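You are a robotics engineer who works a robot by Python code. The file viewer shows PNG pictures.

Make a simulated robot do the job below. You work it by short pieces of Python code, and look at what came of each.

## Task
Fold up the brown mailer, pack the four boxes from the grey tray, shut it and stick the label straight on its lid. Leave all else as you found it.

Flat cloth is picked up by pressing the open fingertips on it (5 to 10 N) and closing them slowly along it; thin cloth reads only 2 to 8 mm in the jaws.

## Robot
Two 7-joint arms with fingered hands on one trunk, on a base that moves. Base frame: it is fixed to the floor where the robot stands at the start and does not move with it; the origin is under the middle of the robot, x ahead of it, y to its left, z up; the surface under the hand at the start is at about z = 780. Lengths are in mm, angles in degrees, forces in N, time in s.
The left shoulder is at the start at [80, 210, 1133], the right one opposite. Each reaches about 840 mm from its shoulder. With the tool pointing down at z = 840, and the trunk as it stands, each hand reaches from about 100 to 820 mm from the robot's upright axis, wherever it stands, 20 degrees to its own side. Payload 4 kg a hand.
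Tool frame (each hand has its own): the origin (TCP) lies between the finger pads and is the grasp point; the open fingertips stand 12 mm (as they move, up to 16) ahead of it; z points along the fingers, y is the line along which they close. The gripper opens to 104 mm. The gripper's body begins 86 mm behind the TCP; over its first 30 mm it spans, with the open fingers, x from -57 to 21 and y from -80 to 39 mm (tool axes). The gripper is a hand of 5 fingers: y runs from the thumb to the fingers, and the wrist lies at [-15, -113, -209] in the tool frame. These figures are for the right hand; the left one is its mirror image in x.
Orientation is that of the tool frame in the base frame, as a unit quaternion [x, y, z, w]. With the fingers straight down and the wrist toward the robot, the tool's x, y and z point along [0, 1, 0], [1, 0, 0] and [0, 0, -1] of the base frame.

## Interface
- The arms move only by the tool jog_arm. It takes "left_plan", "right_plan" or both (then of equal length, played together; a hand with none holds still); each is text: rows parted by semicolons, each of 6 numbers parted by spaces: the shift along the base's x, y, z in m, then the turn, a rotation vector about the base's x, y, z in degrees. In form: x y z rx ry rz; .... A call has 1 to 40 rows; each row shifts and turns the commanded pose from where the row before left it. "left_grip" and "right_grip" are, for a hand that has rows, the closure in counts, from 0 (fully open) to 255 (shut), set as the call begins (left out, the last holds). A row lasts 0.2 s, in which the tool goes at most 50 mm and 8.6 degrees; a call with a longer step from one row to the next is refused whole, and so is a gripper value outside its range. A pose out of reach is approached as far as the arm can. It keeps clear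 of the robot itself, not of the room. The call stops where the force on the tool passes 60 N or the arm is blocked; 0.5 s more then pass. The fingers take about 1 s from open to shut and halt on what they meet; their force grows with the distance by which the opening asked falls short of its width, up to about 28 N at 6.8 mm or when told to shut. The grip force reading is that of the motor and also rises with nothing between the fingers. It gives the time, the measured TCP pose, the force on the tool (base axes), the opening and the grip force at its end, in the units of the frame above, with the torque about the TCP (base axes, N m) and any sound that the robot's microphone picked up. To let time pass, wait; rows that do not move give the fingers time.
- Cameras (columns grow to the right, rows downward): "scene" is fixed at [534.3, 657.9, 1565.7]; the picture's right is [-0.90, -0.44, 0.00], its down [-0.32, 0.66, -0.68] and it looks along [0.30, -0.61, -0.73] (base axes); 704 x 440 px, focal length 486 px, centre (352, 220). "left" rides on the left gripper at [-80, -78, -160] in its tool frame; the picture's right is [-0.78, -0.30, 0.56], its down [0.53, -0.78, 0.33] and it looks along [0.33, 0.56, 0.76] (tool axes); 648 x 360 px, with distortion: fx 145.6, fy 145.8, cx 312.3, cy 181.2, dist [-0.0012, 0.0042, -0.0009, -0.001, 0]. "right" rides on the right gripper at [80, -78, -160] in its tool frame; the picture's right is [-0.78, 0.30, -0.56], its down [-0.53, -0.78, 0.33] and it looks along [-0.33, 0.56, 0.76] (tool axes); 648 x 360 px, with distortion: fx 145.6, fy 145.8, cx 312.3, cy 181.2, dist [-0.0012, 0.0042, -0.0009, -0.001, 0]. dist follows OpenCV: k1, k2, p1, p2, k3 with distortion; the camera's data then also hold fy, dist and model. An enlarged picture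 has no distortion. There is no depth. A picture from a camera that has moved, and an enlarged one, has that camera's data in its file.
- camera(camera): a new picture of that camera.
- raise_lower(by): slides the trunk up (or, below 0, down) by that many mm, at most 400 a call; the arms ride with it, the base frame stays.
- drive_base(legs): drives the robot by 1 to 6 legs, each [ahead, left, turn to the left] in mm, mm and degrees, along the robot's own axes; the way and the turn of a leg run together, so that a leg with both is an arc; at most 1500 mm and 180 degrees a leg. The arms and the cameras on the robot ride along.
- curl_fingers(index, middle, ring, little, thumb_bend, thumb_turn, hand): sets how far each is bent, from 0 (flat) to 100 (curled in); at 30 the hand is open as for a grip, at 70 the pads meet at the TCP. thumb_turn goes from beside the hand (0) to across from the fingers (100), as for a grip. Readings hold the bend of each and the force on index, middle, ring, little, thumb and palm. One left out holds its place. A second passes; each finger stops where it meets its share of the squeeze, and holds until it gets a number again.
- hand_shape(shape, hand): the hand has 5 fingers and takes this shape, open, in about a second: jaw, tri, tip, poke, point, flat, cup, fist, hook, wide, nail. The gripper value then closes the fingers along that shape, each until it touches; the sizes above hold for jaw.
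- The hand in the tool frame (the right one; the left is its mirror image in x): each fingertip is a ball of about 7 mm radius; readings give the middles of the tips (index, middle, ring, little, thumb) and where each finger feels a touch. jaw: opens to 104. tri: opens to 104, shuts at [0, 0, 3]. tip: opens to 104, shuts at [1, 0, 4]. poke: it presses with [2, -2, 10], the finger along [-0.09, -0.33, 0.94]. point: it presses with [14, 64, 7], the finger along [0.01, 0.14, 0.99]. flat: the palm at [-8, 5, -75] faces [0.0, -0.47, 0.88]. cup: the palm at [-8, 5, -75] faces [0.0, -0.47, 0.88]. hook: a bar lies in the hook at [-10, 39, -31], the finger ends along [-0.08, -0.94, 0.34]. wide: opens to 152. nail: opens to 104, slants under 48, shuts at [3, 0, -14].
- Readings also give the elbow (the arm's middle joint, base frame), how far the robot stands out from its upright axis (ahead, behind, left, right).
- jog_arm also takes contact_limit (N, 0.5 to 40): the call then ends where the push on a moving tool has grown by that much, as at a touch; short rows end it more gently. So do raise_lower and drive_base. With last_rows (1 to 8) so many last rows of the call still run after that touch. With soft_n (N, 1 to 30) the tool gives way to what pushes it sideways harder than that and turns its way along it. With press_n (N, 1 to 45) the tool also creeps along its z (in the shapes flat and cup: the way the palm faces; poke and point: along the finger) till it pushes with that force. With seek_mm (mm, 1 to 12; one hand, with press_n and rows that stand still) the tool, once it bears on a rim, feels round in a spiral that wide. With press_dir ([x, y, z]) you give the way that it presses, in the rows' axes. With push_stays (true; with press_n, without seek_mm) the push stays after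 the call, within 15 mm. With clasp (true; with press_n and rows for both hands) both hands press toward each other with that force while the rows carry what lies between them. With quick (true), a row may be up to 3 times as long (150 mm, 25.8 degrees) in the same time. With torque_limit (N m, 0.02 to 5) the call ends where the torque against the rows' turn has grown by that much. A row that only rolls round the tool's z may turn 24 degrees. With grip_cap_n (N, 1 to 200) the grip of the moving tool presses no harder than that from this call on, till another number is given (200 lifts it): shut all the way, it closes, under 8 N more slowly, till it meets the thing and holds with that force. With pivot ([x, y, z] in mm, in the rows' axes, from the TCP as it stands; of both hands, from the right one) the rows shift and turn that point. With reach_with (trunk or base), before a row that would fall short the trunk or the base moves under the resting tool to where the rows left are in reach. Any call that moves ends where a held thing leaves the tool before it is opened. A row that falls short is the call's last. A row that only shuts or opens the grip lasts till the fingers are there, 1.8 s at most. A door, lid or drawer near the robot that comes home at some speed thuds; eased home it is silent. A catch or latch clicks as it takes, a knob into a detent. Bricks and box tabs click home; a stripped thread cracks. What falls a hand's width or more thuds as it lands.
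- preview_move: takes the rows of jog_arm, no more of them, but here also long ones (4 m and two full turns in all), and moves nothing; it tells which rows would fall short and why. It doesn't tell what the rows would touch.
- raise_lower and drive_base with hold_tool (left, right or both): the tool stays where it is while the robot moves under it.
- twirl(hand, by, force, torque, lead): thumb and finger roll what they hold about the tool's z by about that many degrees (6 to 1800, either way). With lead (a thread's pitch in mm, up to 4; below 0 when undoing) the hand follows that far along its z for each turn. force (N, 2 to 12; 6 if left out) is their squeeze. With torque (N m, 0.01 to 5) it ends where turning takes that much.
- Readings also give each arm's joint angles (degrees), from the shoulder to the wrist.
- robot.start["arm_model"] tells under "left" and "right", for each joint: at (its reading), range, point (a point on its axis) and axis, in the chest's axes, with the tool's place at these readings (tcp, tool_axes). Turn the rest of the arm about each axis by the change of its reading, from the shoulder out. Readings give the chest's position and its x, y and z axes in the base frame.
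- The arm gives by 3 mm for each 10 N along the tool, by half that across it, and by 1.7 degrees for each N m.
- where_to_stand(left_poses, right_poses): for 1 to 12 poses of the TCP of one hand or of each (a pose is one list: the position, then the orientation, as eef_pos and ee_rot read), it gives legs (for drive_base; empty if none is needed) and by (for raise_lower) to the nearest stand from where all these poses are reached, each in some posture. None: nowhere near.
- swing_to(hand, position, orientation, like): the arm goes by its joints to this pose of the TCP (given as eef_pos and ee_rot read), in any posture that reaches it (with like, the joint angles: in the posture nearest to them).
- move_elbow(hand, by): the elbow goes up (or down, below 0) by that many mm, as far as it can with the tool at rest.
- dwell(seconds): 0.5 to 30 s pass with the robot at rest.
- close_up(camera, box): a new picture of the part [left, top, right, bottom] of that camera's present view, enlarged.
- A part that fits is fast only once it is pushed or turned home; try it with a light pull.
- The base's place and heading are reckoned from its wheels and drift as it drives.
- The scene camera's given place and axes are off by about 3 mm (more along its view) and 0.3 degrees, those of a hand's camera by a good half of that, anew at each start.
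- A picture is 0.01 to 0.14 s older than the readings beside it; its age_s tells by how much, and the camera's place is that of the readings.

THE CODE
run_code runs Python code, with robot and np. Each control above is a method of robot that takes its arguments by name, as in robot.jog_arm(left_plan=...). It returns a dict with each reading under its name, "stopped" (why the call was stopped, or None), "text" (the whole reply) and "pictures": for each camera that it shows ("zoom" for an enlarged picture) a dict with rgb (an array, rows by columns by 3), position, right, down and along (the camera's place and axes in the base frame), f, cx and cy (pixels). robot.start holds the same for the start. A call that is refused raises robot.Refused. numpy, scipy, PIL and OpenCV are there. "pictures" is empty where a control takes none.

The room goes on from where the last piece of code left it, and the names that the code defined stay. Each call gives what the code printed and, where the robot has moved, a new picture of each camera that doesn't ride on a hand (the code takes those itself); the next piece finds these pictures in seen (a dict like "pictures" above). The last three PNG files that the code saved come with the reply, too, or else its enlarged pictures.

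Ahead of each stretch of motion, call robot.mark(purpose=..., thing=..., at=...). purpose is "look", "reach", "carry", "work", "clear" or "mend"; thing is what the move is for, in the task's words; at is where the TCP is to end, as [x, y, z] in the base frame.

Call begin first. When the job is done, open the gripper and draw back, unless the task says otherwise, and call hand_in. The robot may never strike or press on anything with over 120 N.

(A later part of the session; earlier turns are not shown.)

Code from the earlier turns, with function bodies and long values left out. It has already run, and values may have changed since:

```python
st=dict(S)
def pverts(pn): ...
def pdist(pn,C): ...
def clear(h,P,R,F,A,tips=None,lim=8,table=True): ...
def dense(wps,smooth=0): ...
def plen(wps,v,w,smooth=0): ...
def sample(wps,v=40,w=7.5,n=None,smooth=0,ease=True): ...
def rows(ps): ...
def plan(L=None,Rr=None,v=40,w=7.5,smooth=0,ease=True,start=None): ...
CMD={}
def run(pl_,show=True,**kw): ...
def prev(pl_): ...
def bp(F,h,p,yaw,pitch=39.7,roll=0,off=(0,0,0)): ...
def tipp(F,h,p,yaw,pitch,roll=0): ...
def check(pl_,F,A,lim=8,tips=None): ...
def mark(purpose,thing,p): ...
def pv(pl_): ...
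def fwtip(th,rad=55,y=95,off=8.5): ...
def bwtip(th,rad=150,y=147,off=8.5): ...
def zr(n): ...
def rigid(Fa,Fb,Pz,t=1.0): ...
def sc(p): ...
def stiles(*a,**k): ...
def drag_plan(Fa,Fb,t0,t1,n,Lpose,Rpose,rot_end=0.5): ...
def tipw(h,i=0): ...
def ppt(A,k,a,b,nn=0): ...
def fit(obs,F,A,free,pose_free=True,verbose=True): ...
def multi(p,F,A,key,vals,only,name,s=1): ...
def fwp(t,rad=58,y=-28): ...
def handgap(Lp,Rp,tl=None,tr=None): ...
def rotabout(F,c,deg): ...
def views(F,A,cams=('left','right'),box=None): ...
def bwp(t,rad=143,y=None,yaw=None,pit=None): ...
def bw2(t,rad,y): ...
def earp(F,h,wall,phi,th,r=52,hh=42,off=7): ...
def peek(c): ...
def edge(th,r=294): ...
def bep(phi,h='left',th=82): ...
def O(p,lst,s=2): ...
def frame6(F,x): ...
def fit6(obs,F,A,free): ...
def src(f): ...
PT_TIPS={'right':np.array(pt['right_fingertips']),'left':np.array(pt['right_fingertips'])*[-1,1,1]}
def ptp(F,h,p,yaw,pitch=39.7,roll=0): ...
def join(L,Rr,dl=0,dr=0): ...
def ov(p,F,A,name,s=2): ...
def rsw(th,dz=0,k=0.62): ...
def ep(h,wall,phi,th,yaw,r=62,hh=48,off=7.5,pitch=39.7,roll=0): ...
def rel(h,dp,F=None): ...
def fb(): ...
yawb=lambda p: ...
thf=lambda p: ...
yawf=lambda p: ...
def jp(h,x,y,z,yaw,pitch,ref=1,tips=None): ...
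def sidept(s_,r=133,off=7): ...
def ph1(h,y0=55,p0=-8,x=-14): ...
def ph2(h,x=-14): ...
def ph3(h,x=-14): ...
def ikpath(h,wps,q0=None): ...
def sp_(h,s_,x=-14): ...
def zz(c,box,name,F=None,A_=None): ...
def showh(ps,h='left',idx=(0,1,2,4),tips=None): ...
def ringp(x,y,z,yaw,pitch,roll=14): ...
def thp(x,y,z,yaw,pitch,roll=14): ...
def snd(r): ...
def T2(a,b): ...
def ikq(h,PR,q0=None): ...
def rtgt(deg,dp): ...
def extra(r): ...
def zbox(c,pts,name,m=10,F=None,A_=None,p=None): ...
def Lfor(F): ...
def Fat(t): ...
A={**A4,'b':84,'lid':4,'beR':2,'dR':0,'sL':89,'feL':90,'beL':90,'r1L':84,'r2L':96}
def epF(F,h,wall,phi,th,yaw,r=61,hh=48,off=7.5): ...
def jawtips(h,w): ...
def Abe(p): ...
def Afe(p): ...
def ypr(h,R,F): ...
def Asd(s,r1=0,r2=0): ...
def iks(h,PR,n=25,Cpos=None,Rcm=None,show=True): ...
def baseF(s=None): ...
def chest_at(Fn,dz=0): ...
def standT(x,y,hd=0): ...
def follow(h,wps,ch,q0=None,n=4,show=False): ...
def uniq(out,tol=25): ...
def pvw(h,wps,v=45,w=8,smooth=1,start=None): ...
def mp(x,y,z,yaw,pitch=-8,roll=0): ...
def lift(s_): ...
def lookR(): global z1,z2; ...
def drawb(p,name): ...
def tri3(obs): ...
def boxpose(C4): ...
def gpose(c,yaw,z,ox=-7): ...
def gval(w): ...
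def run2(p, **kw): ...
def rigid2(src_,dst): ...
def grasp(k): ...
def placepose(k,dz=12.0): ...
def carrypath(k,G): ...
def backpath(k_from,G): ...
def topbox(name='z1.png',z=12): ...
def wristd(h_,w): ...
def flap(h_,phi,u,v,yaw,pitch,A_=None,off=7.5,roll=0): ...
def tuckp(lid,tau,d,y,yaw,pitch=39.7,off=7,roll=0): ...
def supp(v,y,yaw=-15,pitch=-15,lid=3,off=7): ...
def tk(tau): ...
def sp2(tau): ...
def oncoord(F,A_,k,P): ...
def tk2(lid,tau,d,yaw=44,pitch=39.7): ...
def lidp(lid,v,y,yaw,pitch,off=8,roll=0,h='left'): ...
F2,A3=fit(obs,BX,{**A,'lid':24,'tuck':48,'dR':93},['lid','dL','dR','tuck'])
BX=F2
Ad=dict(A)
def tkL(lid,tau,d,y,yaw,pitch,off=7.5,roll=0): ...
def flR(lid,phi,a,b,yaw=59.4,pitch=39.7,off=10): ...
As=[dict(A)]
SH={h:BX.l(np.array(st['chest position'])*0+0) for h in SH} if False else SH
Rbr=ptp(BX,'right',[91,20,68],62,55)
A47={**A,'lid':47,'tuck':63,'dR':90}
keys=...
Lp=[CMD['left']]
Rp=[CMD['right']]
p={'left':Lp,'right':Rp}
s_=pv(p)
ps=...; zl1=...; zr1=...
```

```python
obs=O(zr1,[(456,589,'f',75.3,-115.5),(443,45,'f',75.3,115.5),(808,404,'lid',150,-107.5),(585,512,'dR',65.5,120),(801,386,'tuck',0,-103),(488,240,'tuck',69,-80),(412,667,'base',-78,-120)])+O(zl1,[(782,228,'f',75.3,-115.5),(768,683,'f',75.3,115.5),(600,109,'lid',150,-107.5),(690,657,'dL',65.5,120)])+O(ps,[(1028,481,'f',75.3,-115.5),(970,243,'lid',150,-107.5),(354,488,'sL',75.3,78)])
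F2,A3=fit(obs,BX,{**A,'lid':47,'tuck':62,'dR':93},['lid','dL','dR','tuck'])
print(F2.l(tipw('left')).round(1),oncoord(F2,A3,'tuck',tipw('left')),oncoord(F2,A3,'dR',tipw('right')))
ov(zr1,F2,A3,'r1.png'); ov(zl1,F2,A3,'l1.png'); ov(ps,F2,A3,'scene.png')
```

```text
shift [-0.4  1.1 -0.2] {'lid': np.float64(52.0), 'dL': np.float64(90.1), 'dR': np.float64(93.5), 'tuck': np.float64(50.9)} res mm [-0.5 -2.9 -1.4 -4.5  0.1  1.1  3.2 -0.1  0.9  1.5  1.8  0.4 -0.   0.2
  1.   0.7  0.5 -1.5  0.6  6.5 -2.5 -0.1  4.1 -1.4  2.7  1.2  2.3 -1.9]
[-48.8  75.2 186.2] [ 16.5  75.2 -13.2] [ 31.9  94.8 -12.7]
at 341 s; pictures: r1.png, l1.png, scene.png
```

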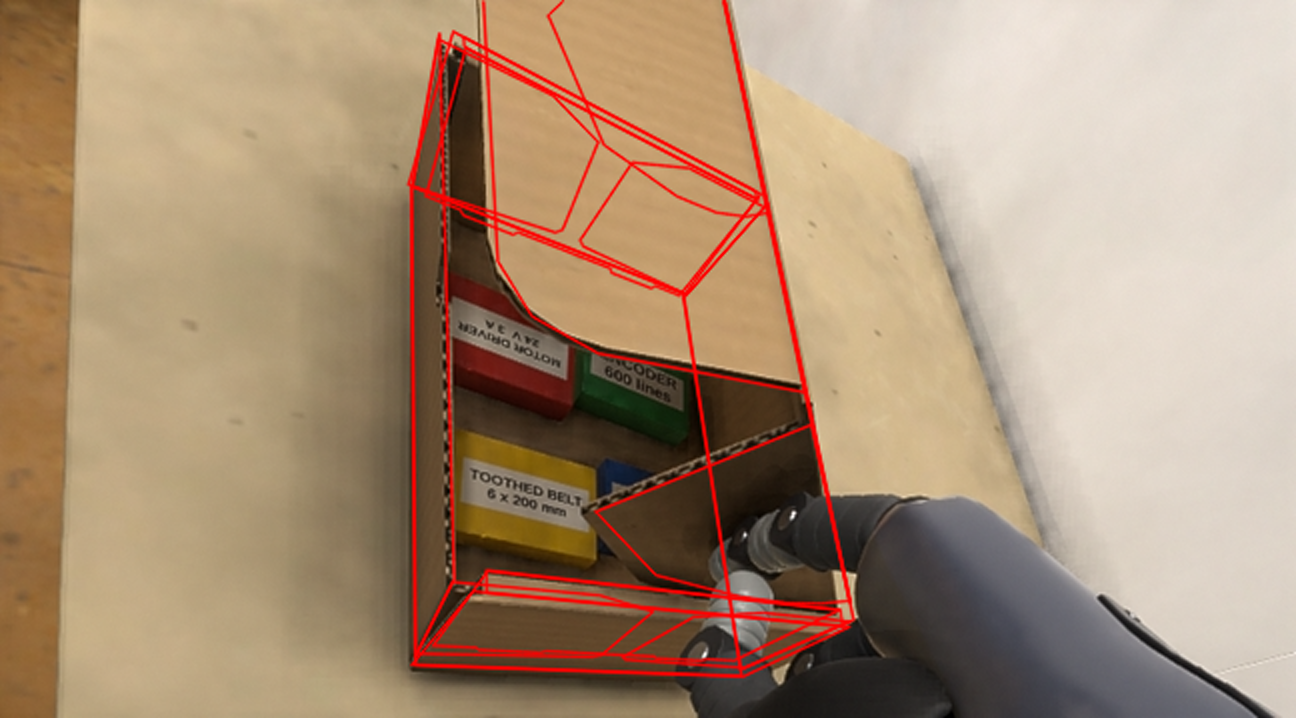

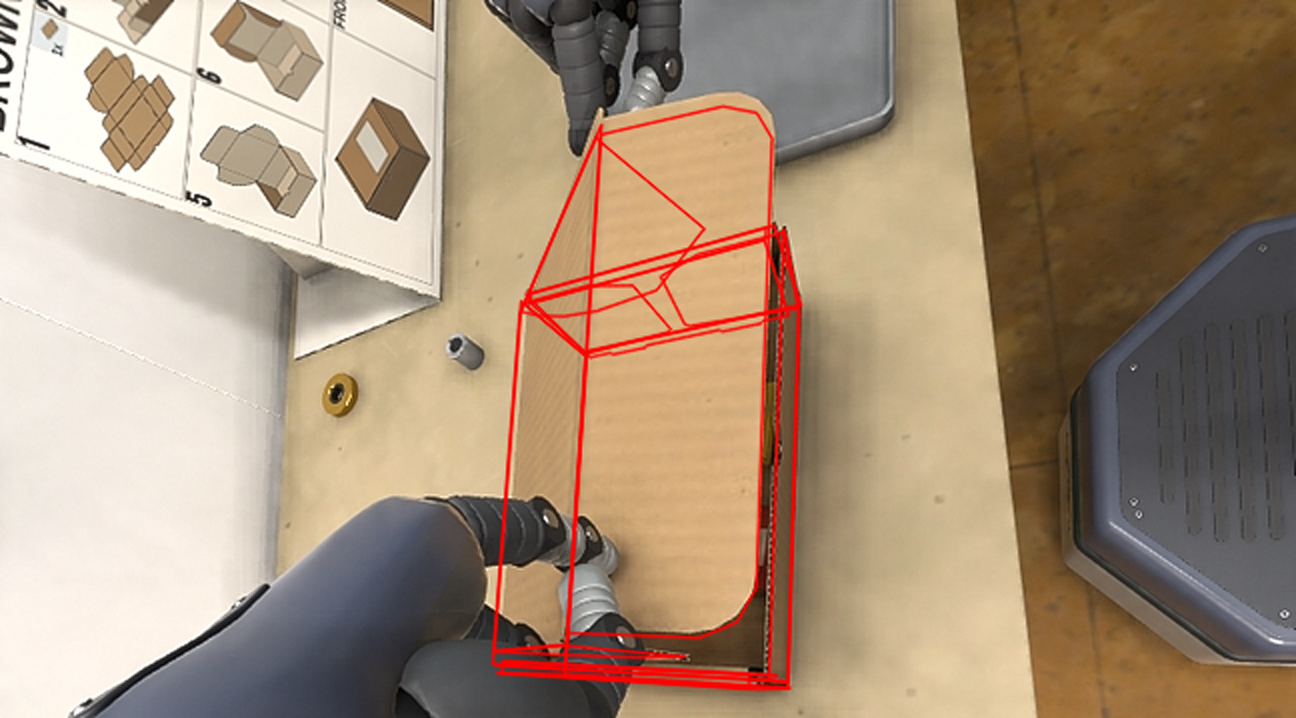

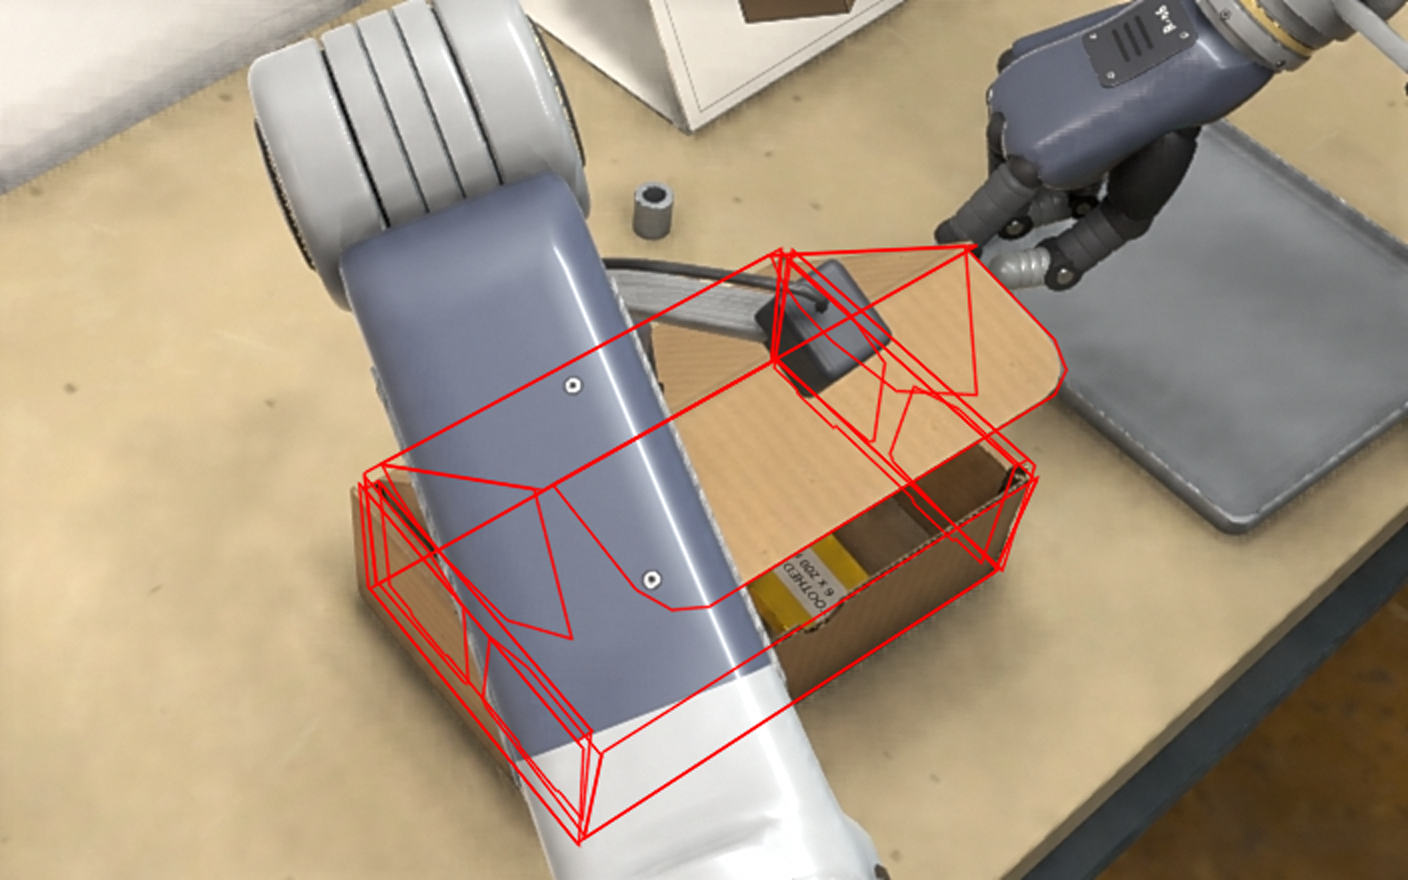

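```python
A.update(lid=50.3,tuck=52,dL=90,dR=90); Ad=dict(A); yR=32
Rw=[ptp(BX,'right',[-22,-134,126],58,39.7),ptp(BX,'right',[-56,-134,188],53,39.7),ptp(BX,'right',[-76,-70,206],47,39.7),ptp(BX,'right',[-78,20,199],44,39.7),ptp(BX,'right',[-77,32,186],44,39.7)]
pR=plan(Rr=Rw,v=36,smooth=1,start={'right':CMD['right']})['right']
pR=pR+sample([pR[-1],tk2(51,55,48)],5,7.5,None,0,False)[1:]
Lw=[ptp(BX,'left',[-44,76,203],-57.6,55),ptp(BX,'left',[18,68,182],-59,55),ptp(BX,'left',[78,52,128],-60,55),ptp(BX,'left',[95,44,95],-60,55),ptp(BX,'left',[94,42,70],-60,55)]
pL=plan(L=Lw,v=34,smooth=1,start={'left':CMD['left']})['left']
pL=pL+sample([pL[-1],ptp(BX,'left',[89,42,68],-60,55)],5,7.5,None,0,False)[1:]
p=join(pL,pR,len(pR)-1,0)
check({'left':pL,'right':pR} if 0 else {'left':pL},BX,A,6,PT_TIPS['left']); check({'right':pR},BX,A,6,PT_TIPS['right'])
print(min((handgap(a,b,PT_TIPS['left'],PT_TIPS['right']) for a,b in zip(p['left'],p['right'])),key=lambda x:x[0]),len(p['left']))
print(pv(p)); print(BX.l(pR[-1][0]+pR[-1][1].apply(PT_TIPS['right'][0])))
```

```text
left 0 {'tuck:i3': 1.4}
left 8 {'b:i3': 4.7, 'lid:i3': 4.8}
left 9 {'b:i3': 2.3, 'b:i2': 5.7, 'lid:i3': 2.4, 'lid:i2': 5.7}
left 10 {'b:i3': -0.2, 'b:i2': 3.1, 'lid:i3': -0.2, 'lid:i2': 3.1, 'lid:t3': 5.1, 'lid:t2': 4.6}
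right 0 {'dR:i1': 5.8, 'dR:i3': -0.8, 'dR:i2': 0.2}
right 10 {'tuck:i3': 2.3}
right 11 {'tuck:i3': -1.5}
right 12 {'tuck:i3': -5.2}
(39, np.str_('i2'), np.str_('i2')) 23
every row is in reach
[-77.06730674  32.         174.48085702]
at 341 s; pictures: scene
```

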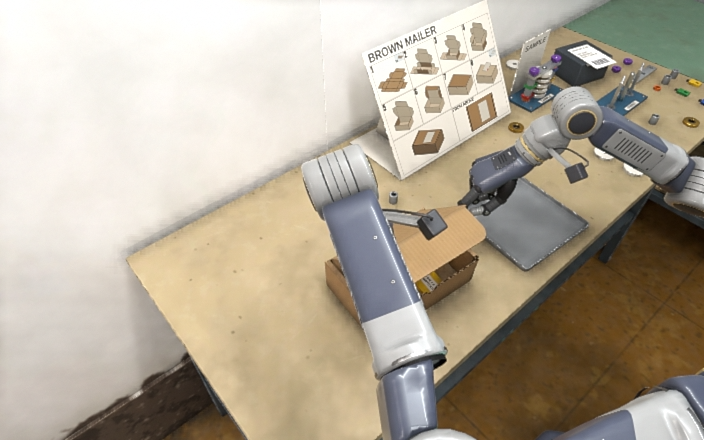

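```python
mark('reach','tuck flap of the mailer',pR[-1][0])
r=run(p); extra(r)
zr1=zbox('right',[BX.w(x) for x in [(-90,-120,0),(80,-120,0),(-30,-110,200),(-80,120,0),(-90,110,190)]],'r1.png',8)
zl1=zbox('left',[BX.w(x) for x in [(-80,120,0),(100,120,0),(-20,110,200),(80,-120,0),(-80,-110,190)]],'l1.png',8)
ps=zz('scene',[290,150,520,350],'scene.png')
```

```text
left err [ 0.4 -0.8  0.7] [0.1 0.  0.2]
right err [-2.4  1.3 -0.7] [ 0.1 -0.4  0.2]
t 345.9 stopped: None
  left [805.5, 163.4, 865.5] F [0.3, 0.0, -1.1] T [-0.02, 0.03, 0.01] w 96.0 ff [0.1, 0.1, 0.1, 0.0, 0.0, 0.0] q [31.2, 83.7, -83.5, 34.7, 99.3, -76.8, -58.8]
  right [583.1, 145.7, 954.1] F [0.0, -0.8, 0.3] T [0.07, -0.13, 0.01] w 0.0 ff [1.5, 0.0, 0.0, 0.0, 0.0, 0.1] q [-9.7, 67.0, -55.9, 85.2, 39.5, -87.0, 30.7]
  !! right_touch: [[11.0, 69.0, 4.6], -, -, -, -]
at 346 s; pictures: scene, r1.png, l1.png, scene.png
```

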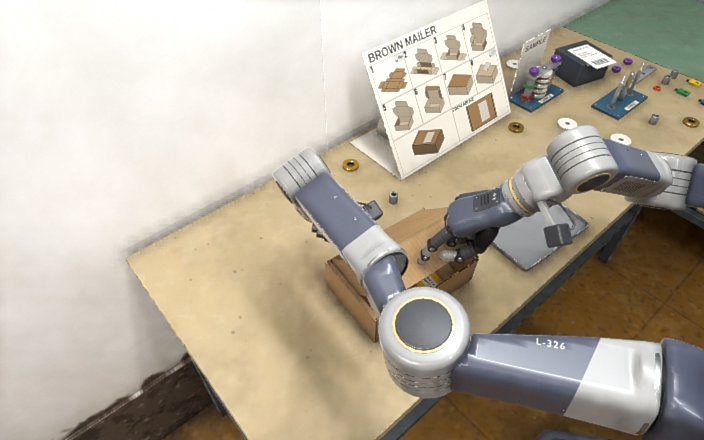

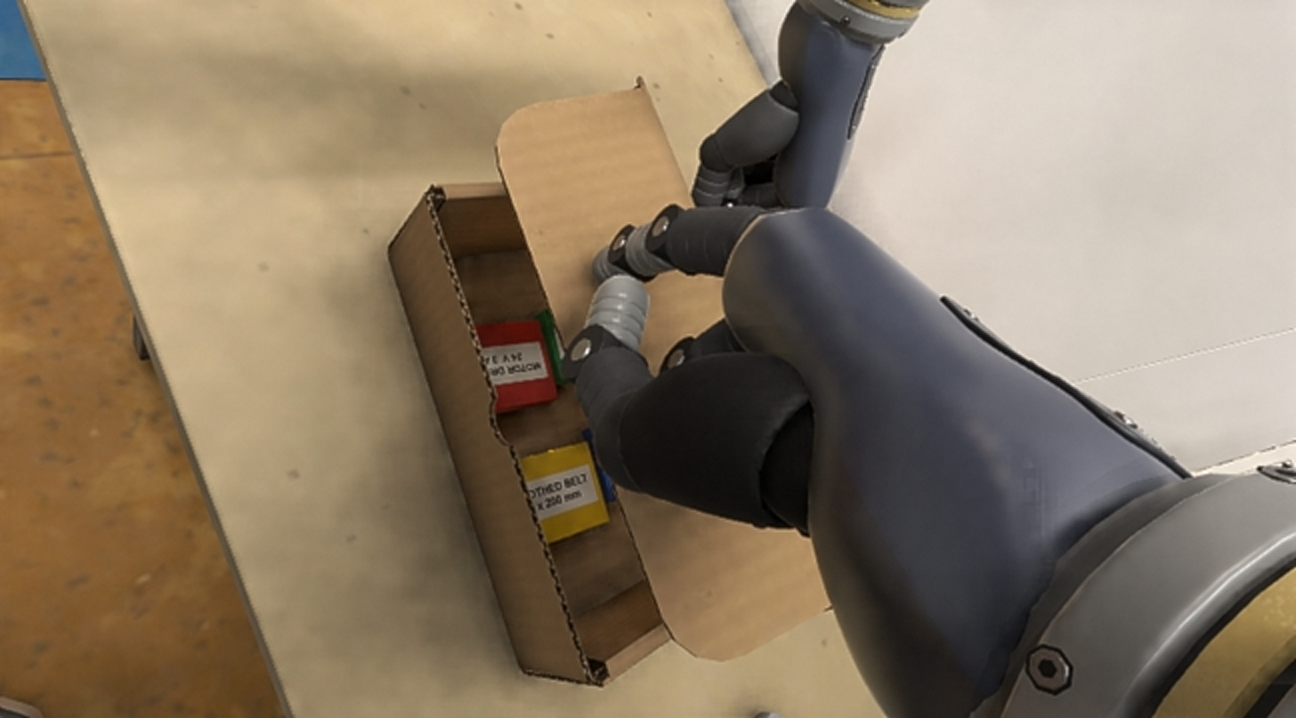

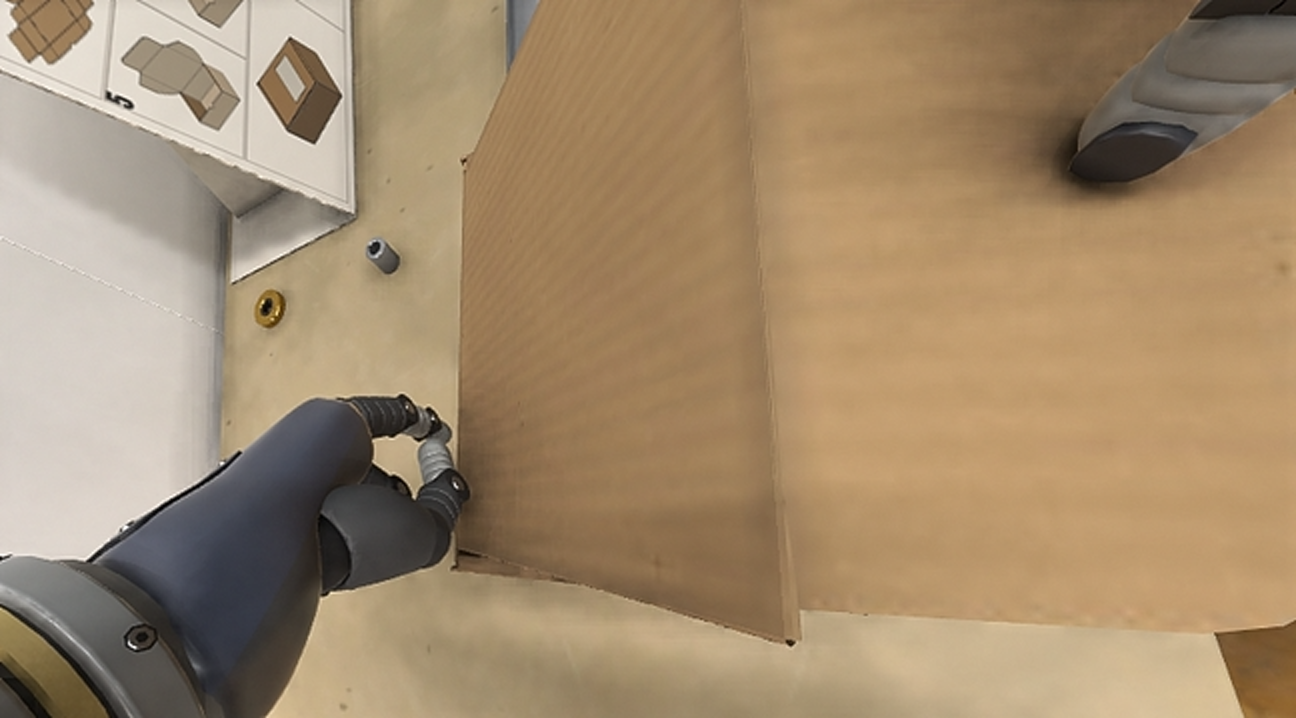

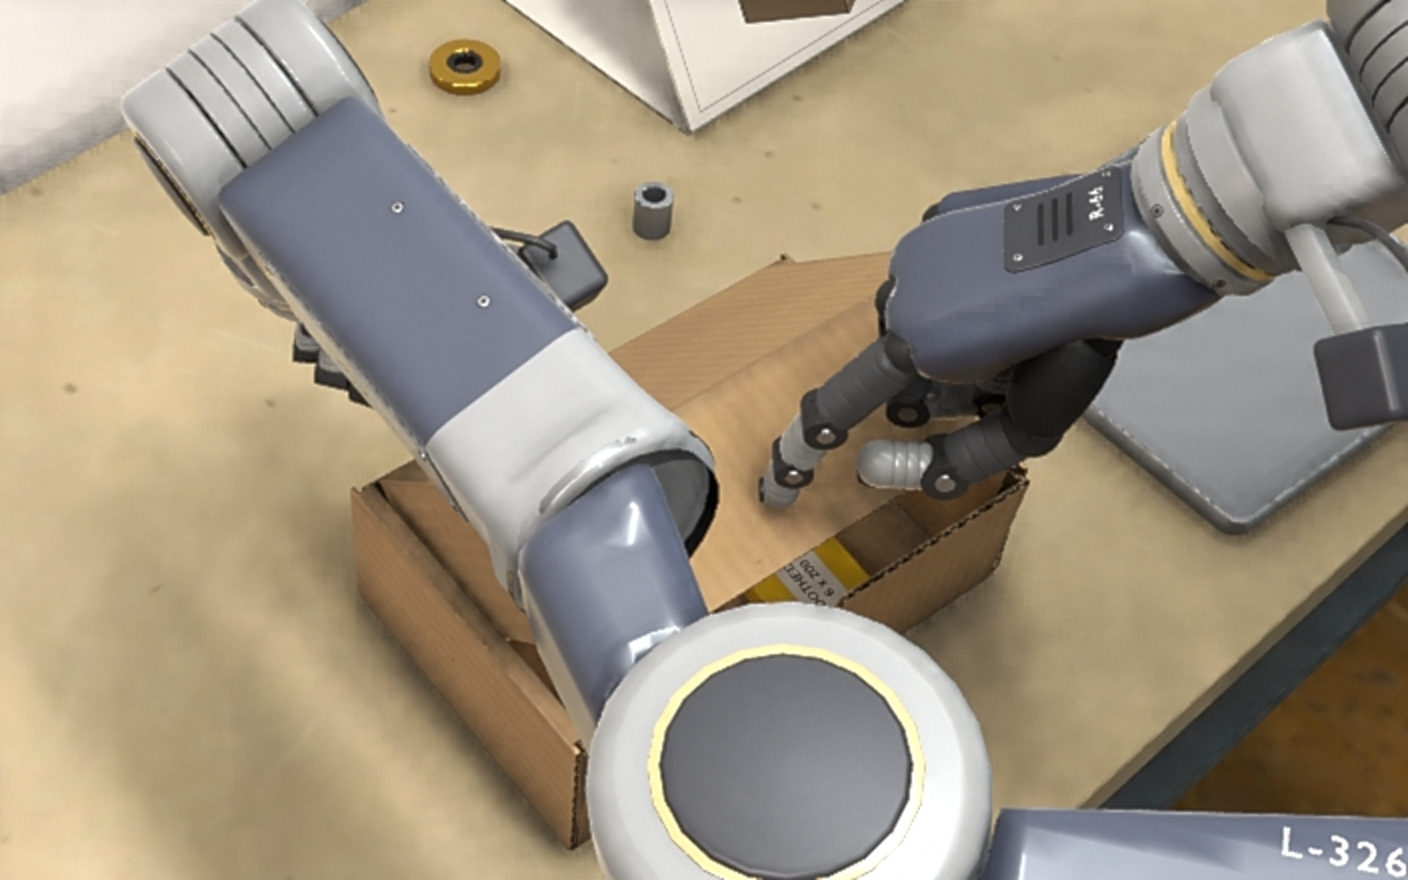

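```python
P,e=tri3([(zr1,640,79),(zl1,791,643)]); print('lid corner L',BX.l(P).round(1),e)
P,e=tri3([(zr1,433,187),(ps,580,752)]); print('front wall top L',BX.l(P).round(1),e)
P,e=tri3([(zr1,590,680),(ps,1028,481)]); print('front wall top R',BX.l(P).round(1),e)
P,e=tri3([(zl1,455,568),(ps,353,490)]); print('back L top',BX.l(P).round(1),e)
P,e=tri3([(zl1,463,160),(ps,785,257)]); print('back R top',BX.l(P).round(1),e)
obs=O(zr1,[(640,79,'lid',150,107.5),(638,89,'tuck',0,103),(497,152,'tuck',69,82),(672,636,'tuck',69,-82)])+O(zl1,[(791,643,'lid',150,107.5),(800,610,'tuck',0,103)])
F2,A3=fit(obs,BX,A,['lid','tuck'],pose_free=False)
print(BX.l(tipw('right')).round(1),oncoord(BX,A3,'tuck',tipw('right')),BX.l(tipw('left')).round(1))
for lid,tau in [(51,55),(55,70),(58,82),(62,90),(66,95),(70,96),(74,96)]:
    a_={**A,'lid':lid,'tuck':tau}; print(lid,tau,ppt(a_,'tuck',0,0).round(1),ppt(a_,'tuck',69,0,-1.5).round(1),ppt(a_,'tuck',47,0,-7).round(1))
ov(zr1,BX,A3,'r1.png'); ov(zl1,BX,A3,'l1.png')
```

```text
lid corner L [-32.2 106.  180. ] [1.0, 1.0]
front wall top L [-74.2 120.6  69.1] [0.6, 0.6]
front wall top R [ -76.5 -120.2   60.6] [0.4, 0.4]
back L top [ 85.2 118.9  60.8] [1.8, 1.8]
back R top [  64.9 -100.5   93.3] [0.8, 0.8]
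shift [0. 0. 0.] {'lid': np.float64(52.9), 'tuck': np.float64(48.7)} res mm [-4.1  1.3 -1.7  1.1  0.4  0.1  0.6 -4.1 -2.8 -1.2 -4.8 -0.3]
[-79.7  33.  174.2] [47.3 33.  -6.5] [89.7 42.1 68.8]
51 55 [-28.7   0.  177.9] [-96.4   0.  164.6] [-76.1   0.  174.7]
55 70 [-35.5   0.  169.9] [-95.2   0.  135.4] [-79.3   0.  151.5]
58 82 [-40.3   0.  163.7] [-89.    0.  114.8] [-77.8   0.  134.5]
62 90 [-46.1   0.  155. ] [-83.6   0.   97. ] [-76.7   0.  118.7]
66 95 [-51.2   0.  145.9] [-79.3   0.   82.8] [-75.8   0.  105.2]
70 96 [-55.8   0.  136.4] [-78.2   0.   71.2] [-76.7   0.   93.8]
74 96 [-59.7   0.  126.7] [-77.5   0.   60. ] [-77.6   0.   82.7]
at 346 s; pictures: r1.png, l1.png
```

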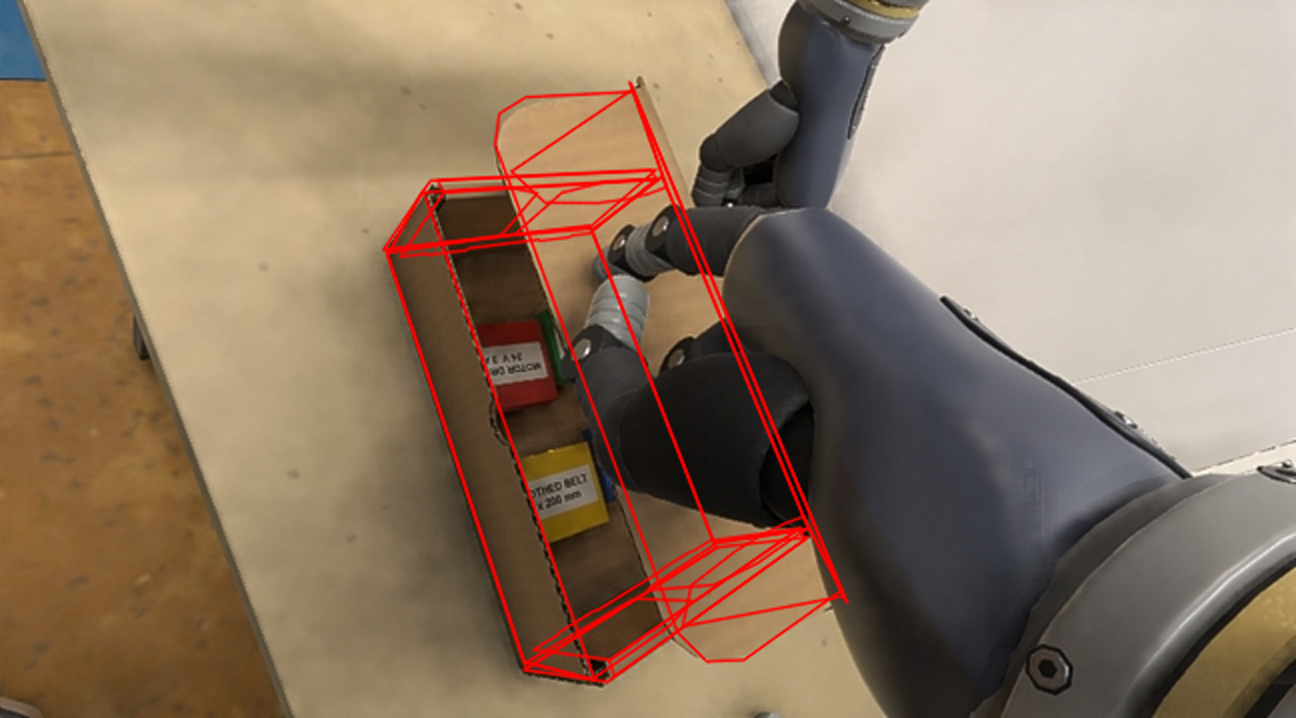

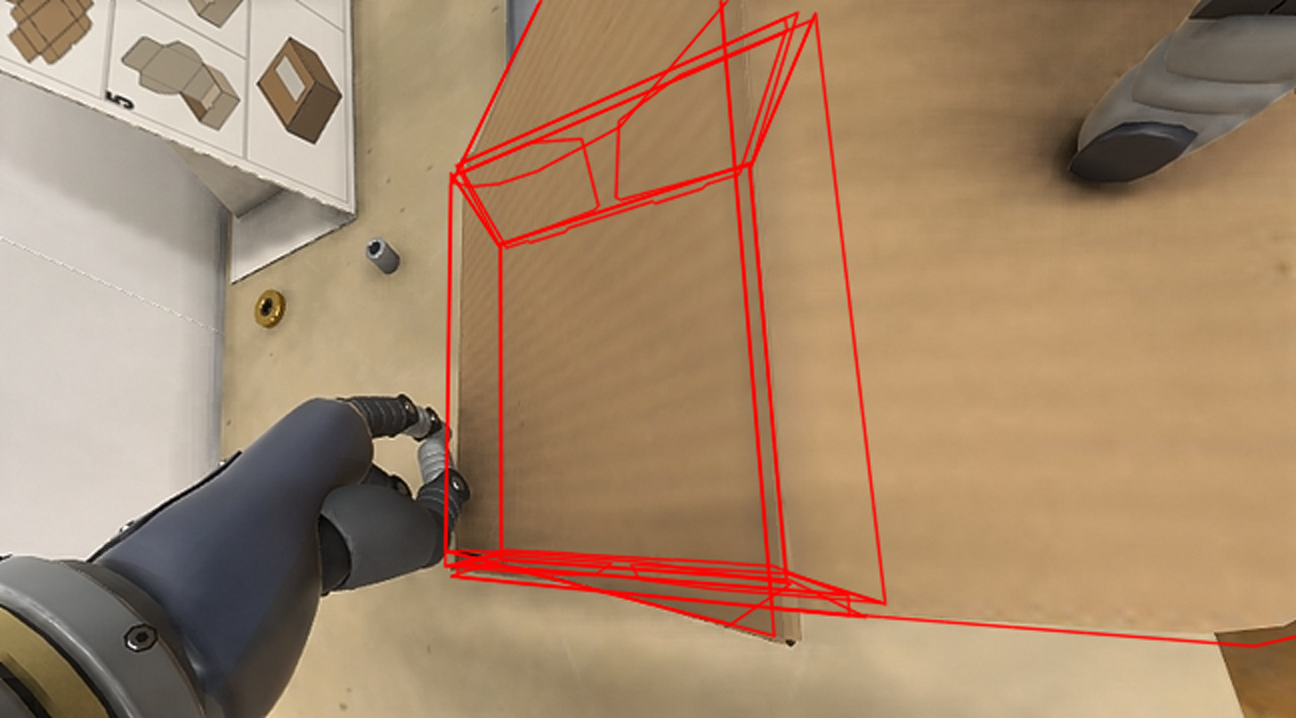

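```python
A.update(b=90,lid=46.5,tuck=53); Ad=dict(A)
pts=[(-78,168),(-79,158),(-78.5,147),(-77,136),(-75,126),(-72.8,117)]
pR=[CMD['right']]+[ptp(BX,'right',[x,32,z],44,39.7) for x,z in pts]
pL=[CMD['left'],ptp(BX,'left',[86.5,42,68],-60,55),ptp(BX,'left',[84.5,42,68],-60,55)]
p=join(pL,pR); s_=pv(p); print(s_)
if 'every row' in s_:
    mark('work','tuck flap of the mailer',pR[-1][0])
    r=run(p); extra(r)
    zr1=zbox('right',[BX.w(x) for x in [(-90,-120,30),(-30,-110,170),(-80,120,30),(-60,110,170)]],'r1.png',8)
    zl1=zbox('left',[BX.w(x) for x in [(-80,120,0),(100,120,0),(-60,110,160),(80,-120,0),(-80,-110,160)]],'l1.png',8)
    ps=zz('scene',[320,220,500,350],'scene.png')
    print(BX.l(tipw('right')).round(1),BX.l(tipw('left')).round(1))
```

```text
every row is in reach
left err [ 0.3 -1.2  0.1] [0.1 0.1 0.4]
right err [-3.5  1.8 -1.3] [ 0.1 -0.1  0.5]
t 347.6 stopped: None
  left [801.5, 165.1, 864.9] F [1.9, -1.0, 0.4] T [-0.02, -0.02, 0.1] w 0.2 ff [1.9, 0.0, 0.1, 0.1, 0.0, 0.1] q [32.5, 83.7, -83.5, 37.0, 99.1, -76.7, -57.5]
  right [585.8, 144.2, 896.0] F [-3.8, 2.7, 2.0] T [0.05, -0.08, 0.26] w 96.1 ff [4.2, 0.1, 0.0, 0.0, 0.0, 0.0] q [-7.9, 60.8, -60.1, 84.0, 35.8, -80.2, 30.0]
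  !! left_touch: [[-17.3, 60.7, -1.5], -, -, -, -]
  !! right_touch: [[10.1, 65.9, 7.9], -, -, -, -]
[-79.9  30.8 114.2] [87.4 40.2 67.5]
at 348 s; pictures: scene, r1.png, l1.png, scene.png
```

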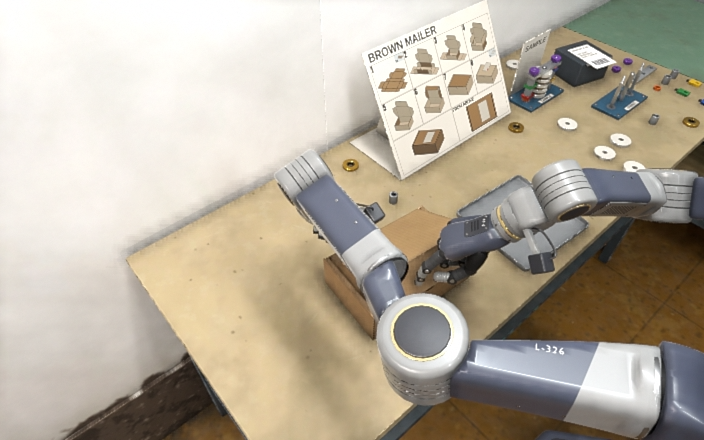

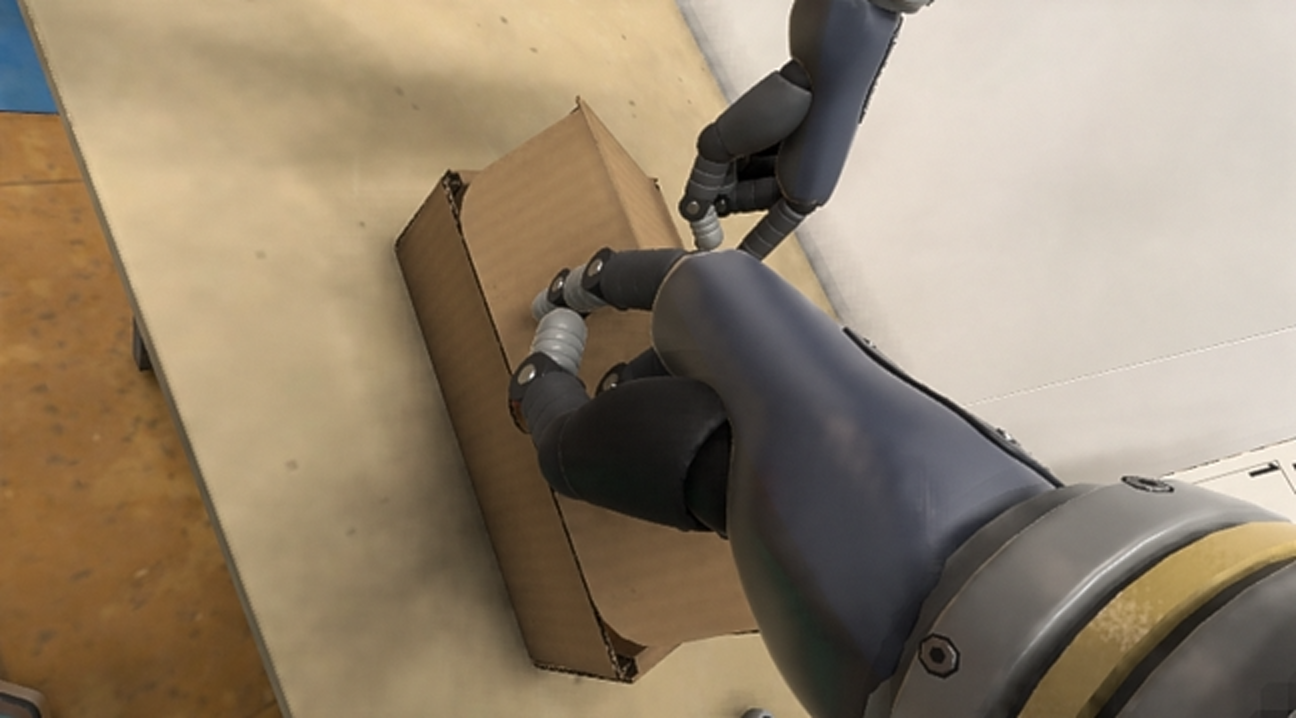

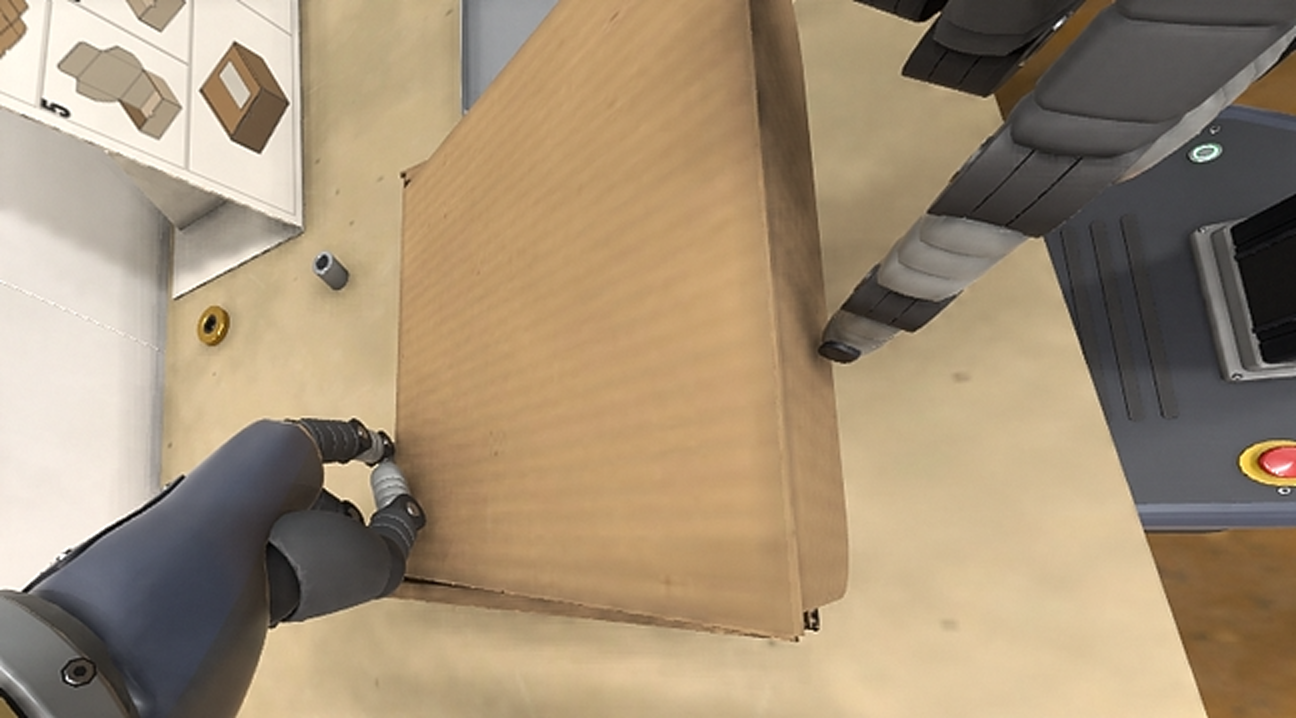

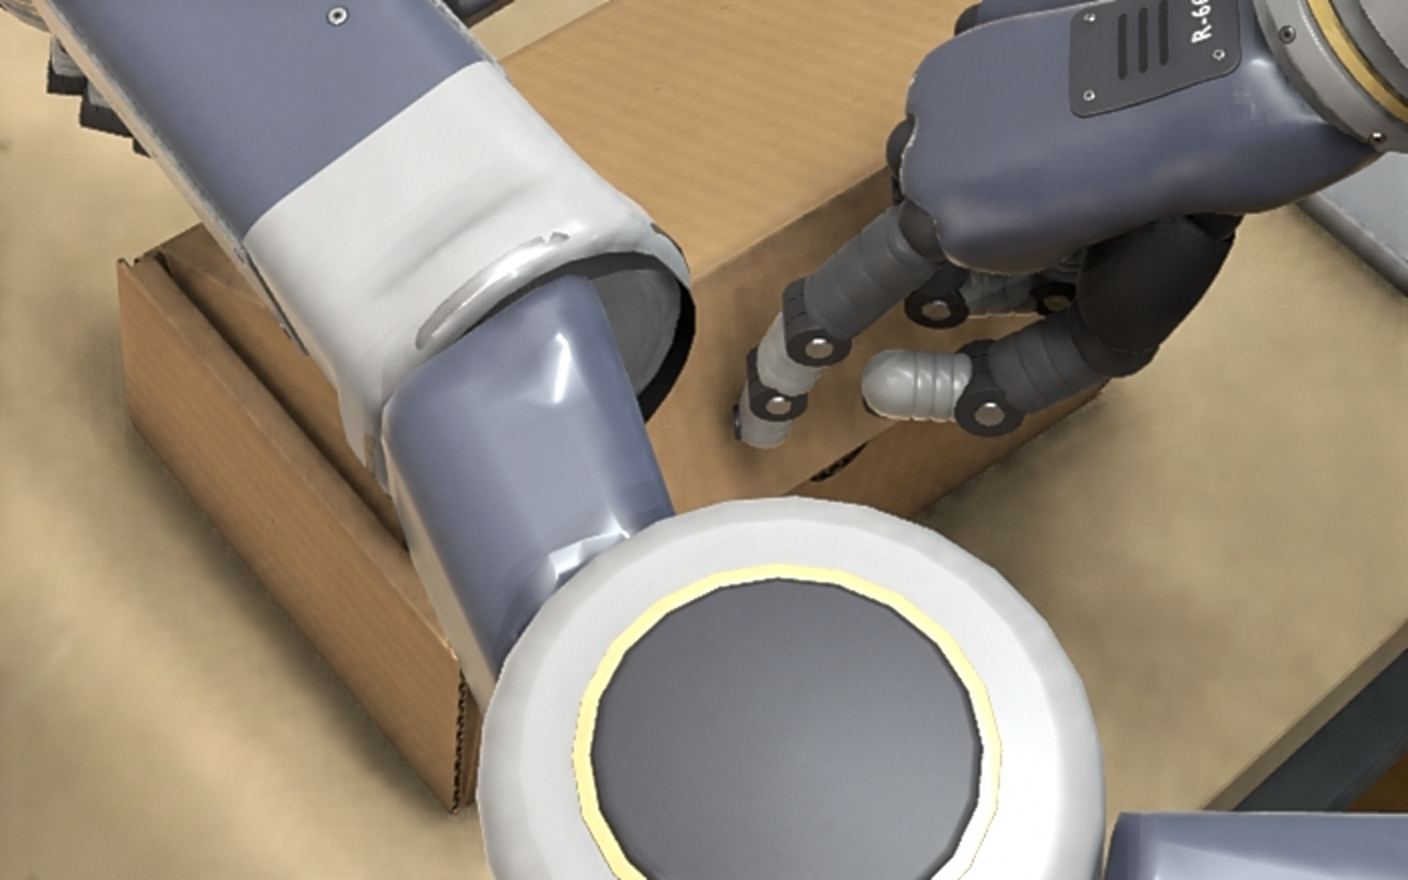

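```python
za=zbox('right',[BX.w(x) for x in [(-95,-125,60),(-60,-125,100),(-95,-60,60),(-60,-60,100)]],'r1.png',3)
zb=zbox('right',[BX.w(x) for x in [(-95,125,60),(-50,125,150),(-95,60,60),(-50,60,150)]],'r2.png',3)
zc=zbox('left',[BX.w(x) for x in [(-95,125,60),(-45,110,150),(-95,20,70),(-45,30,150)]],'l1.png',3)
```

```text
at 348 s; pictures: r1.png, r2.png, l1.png
```

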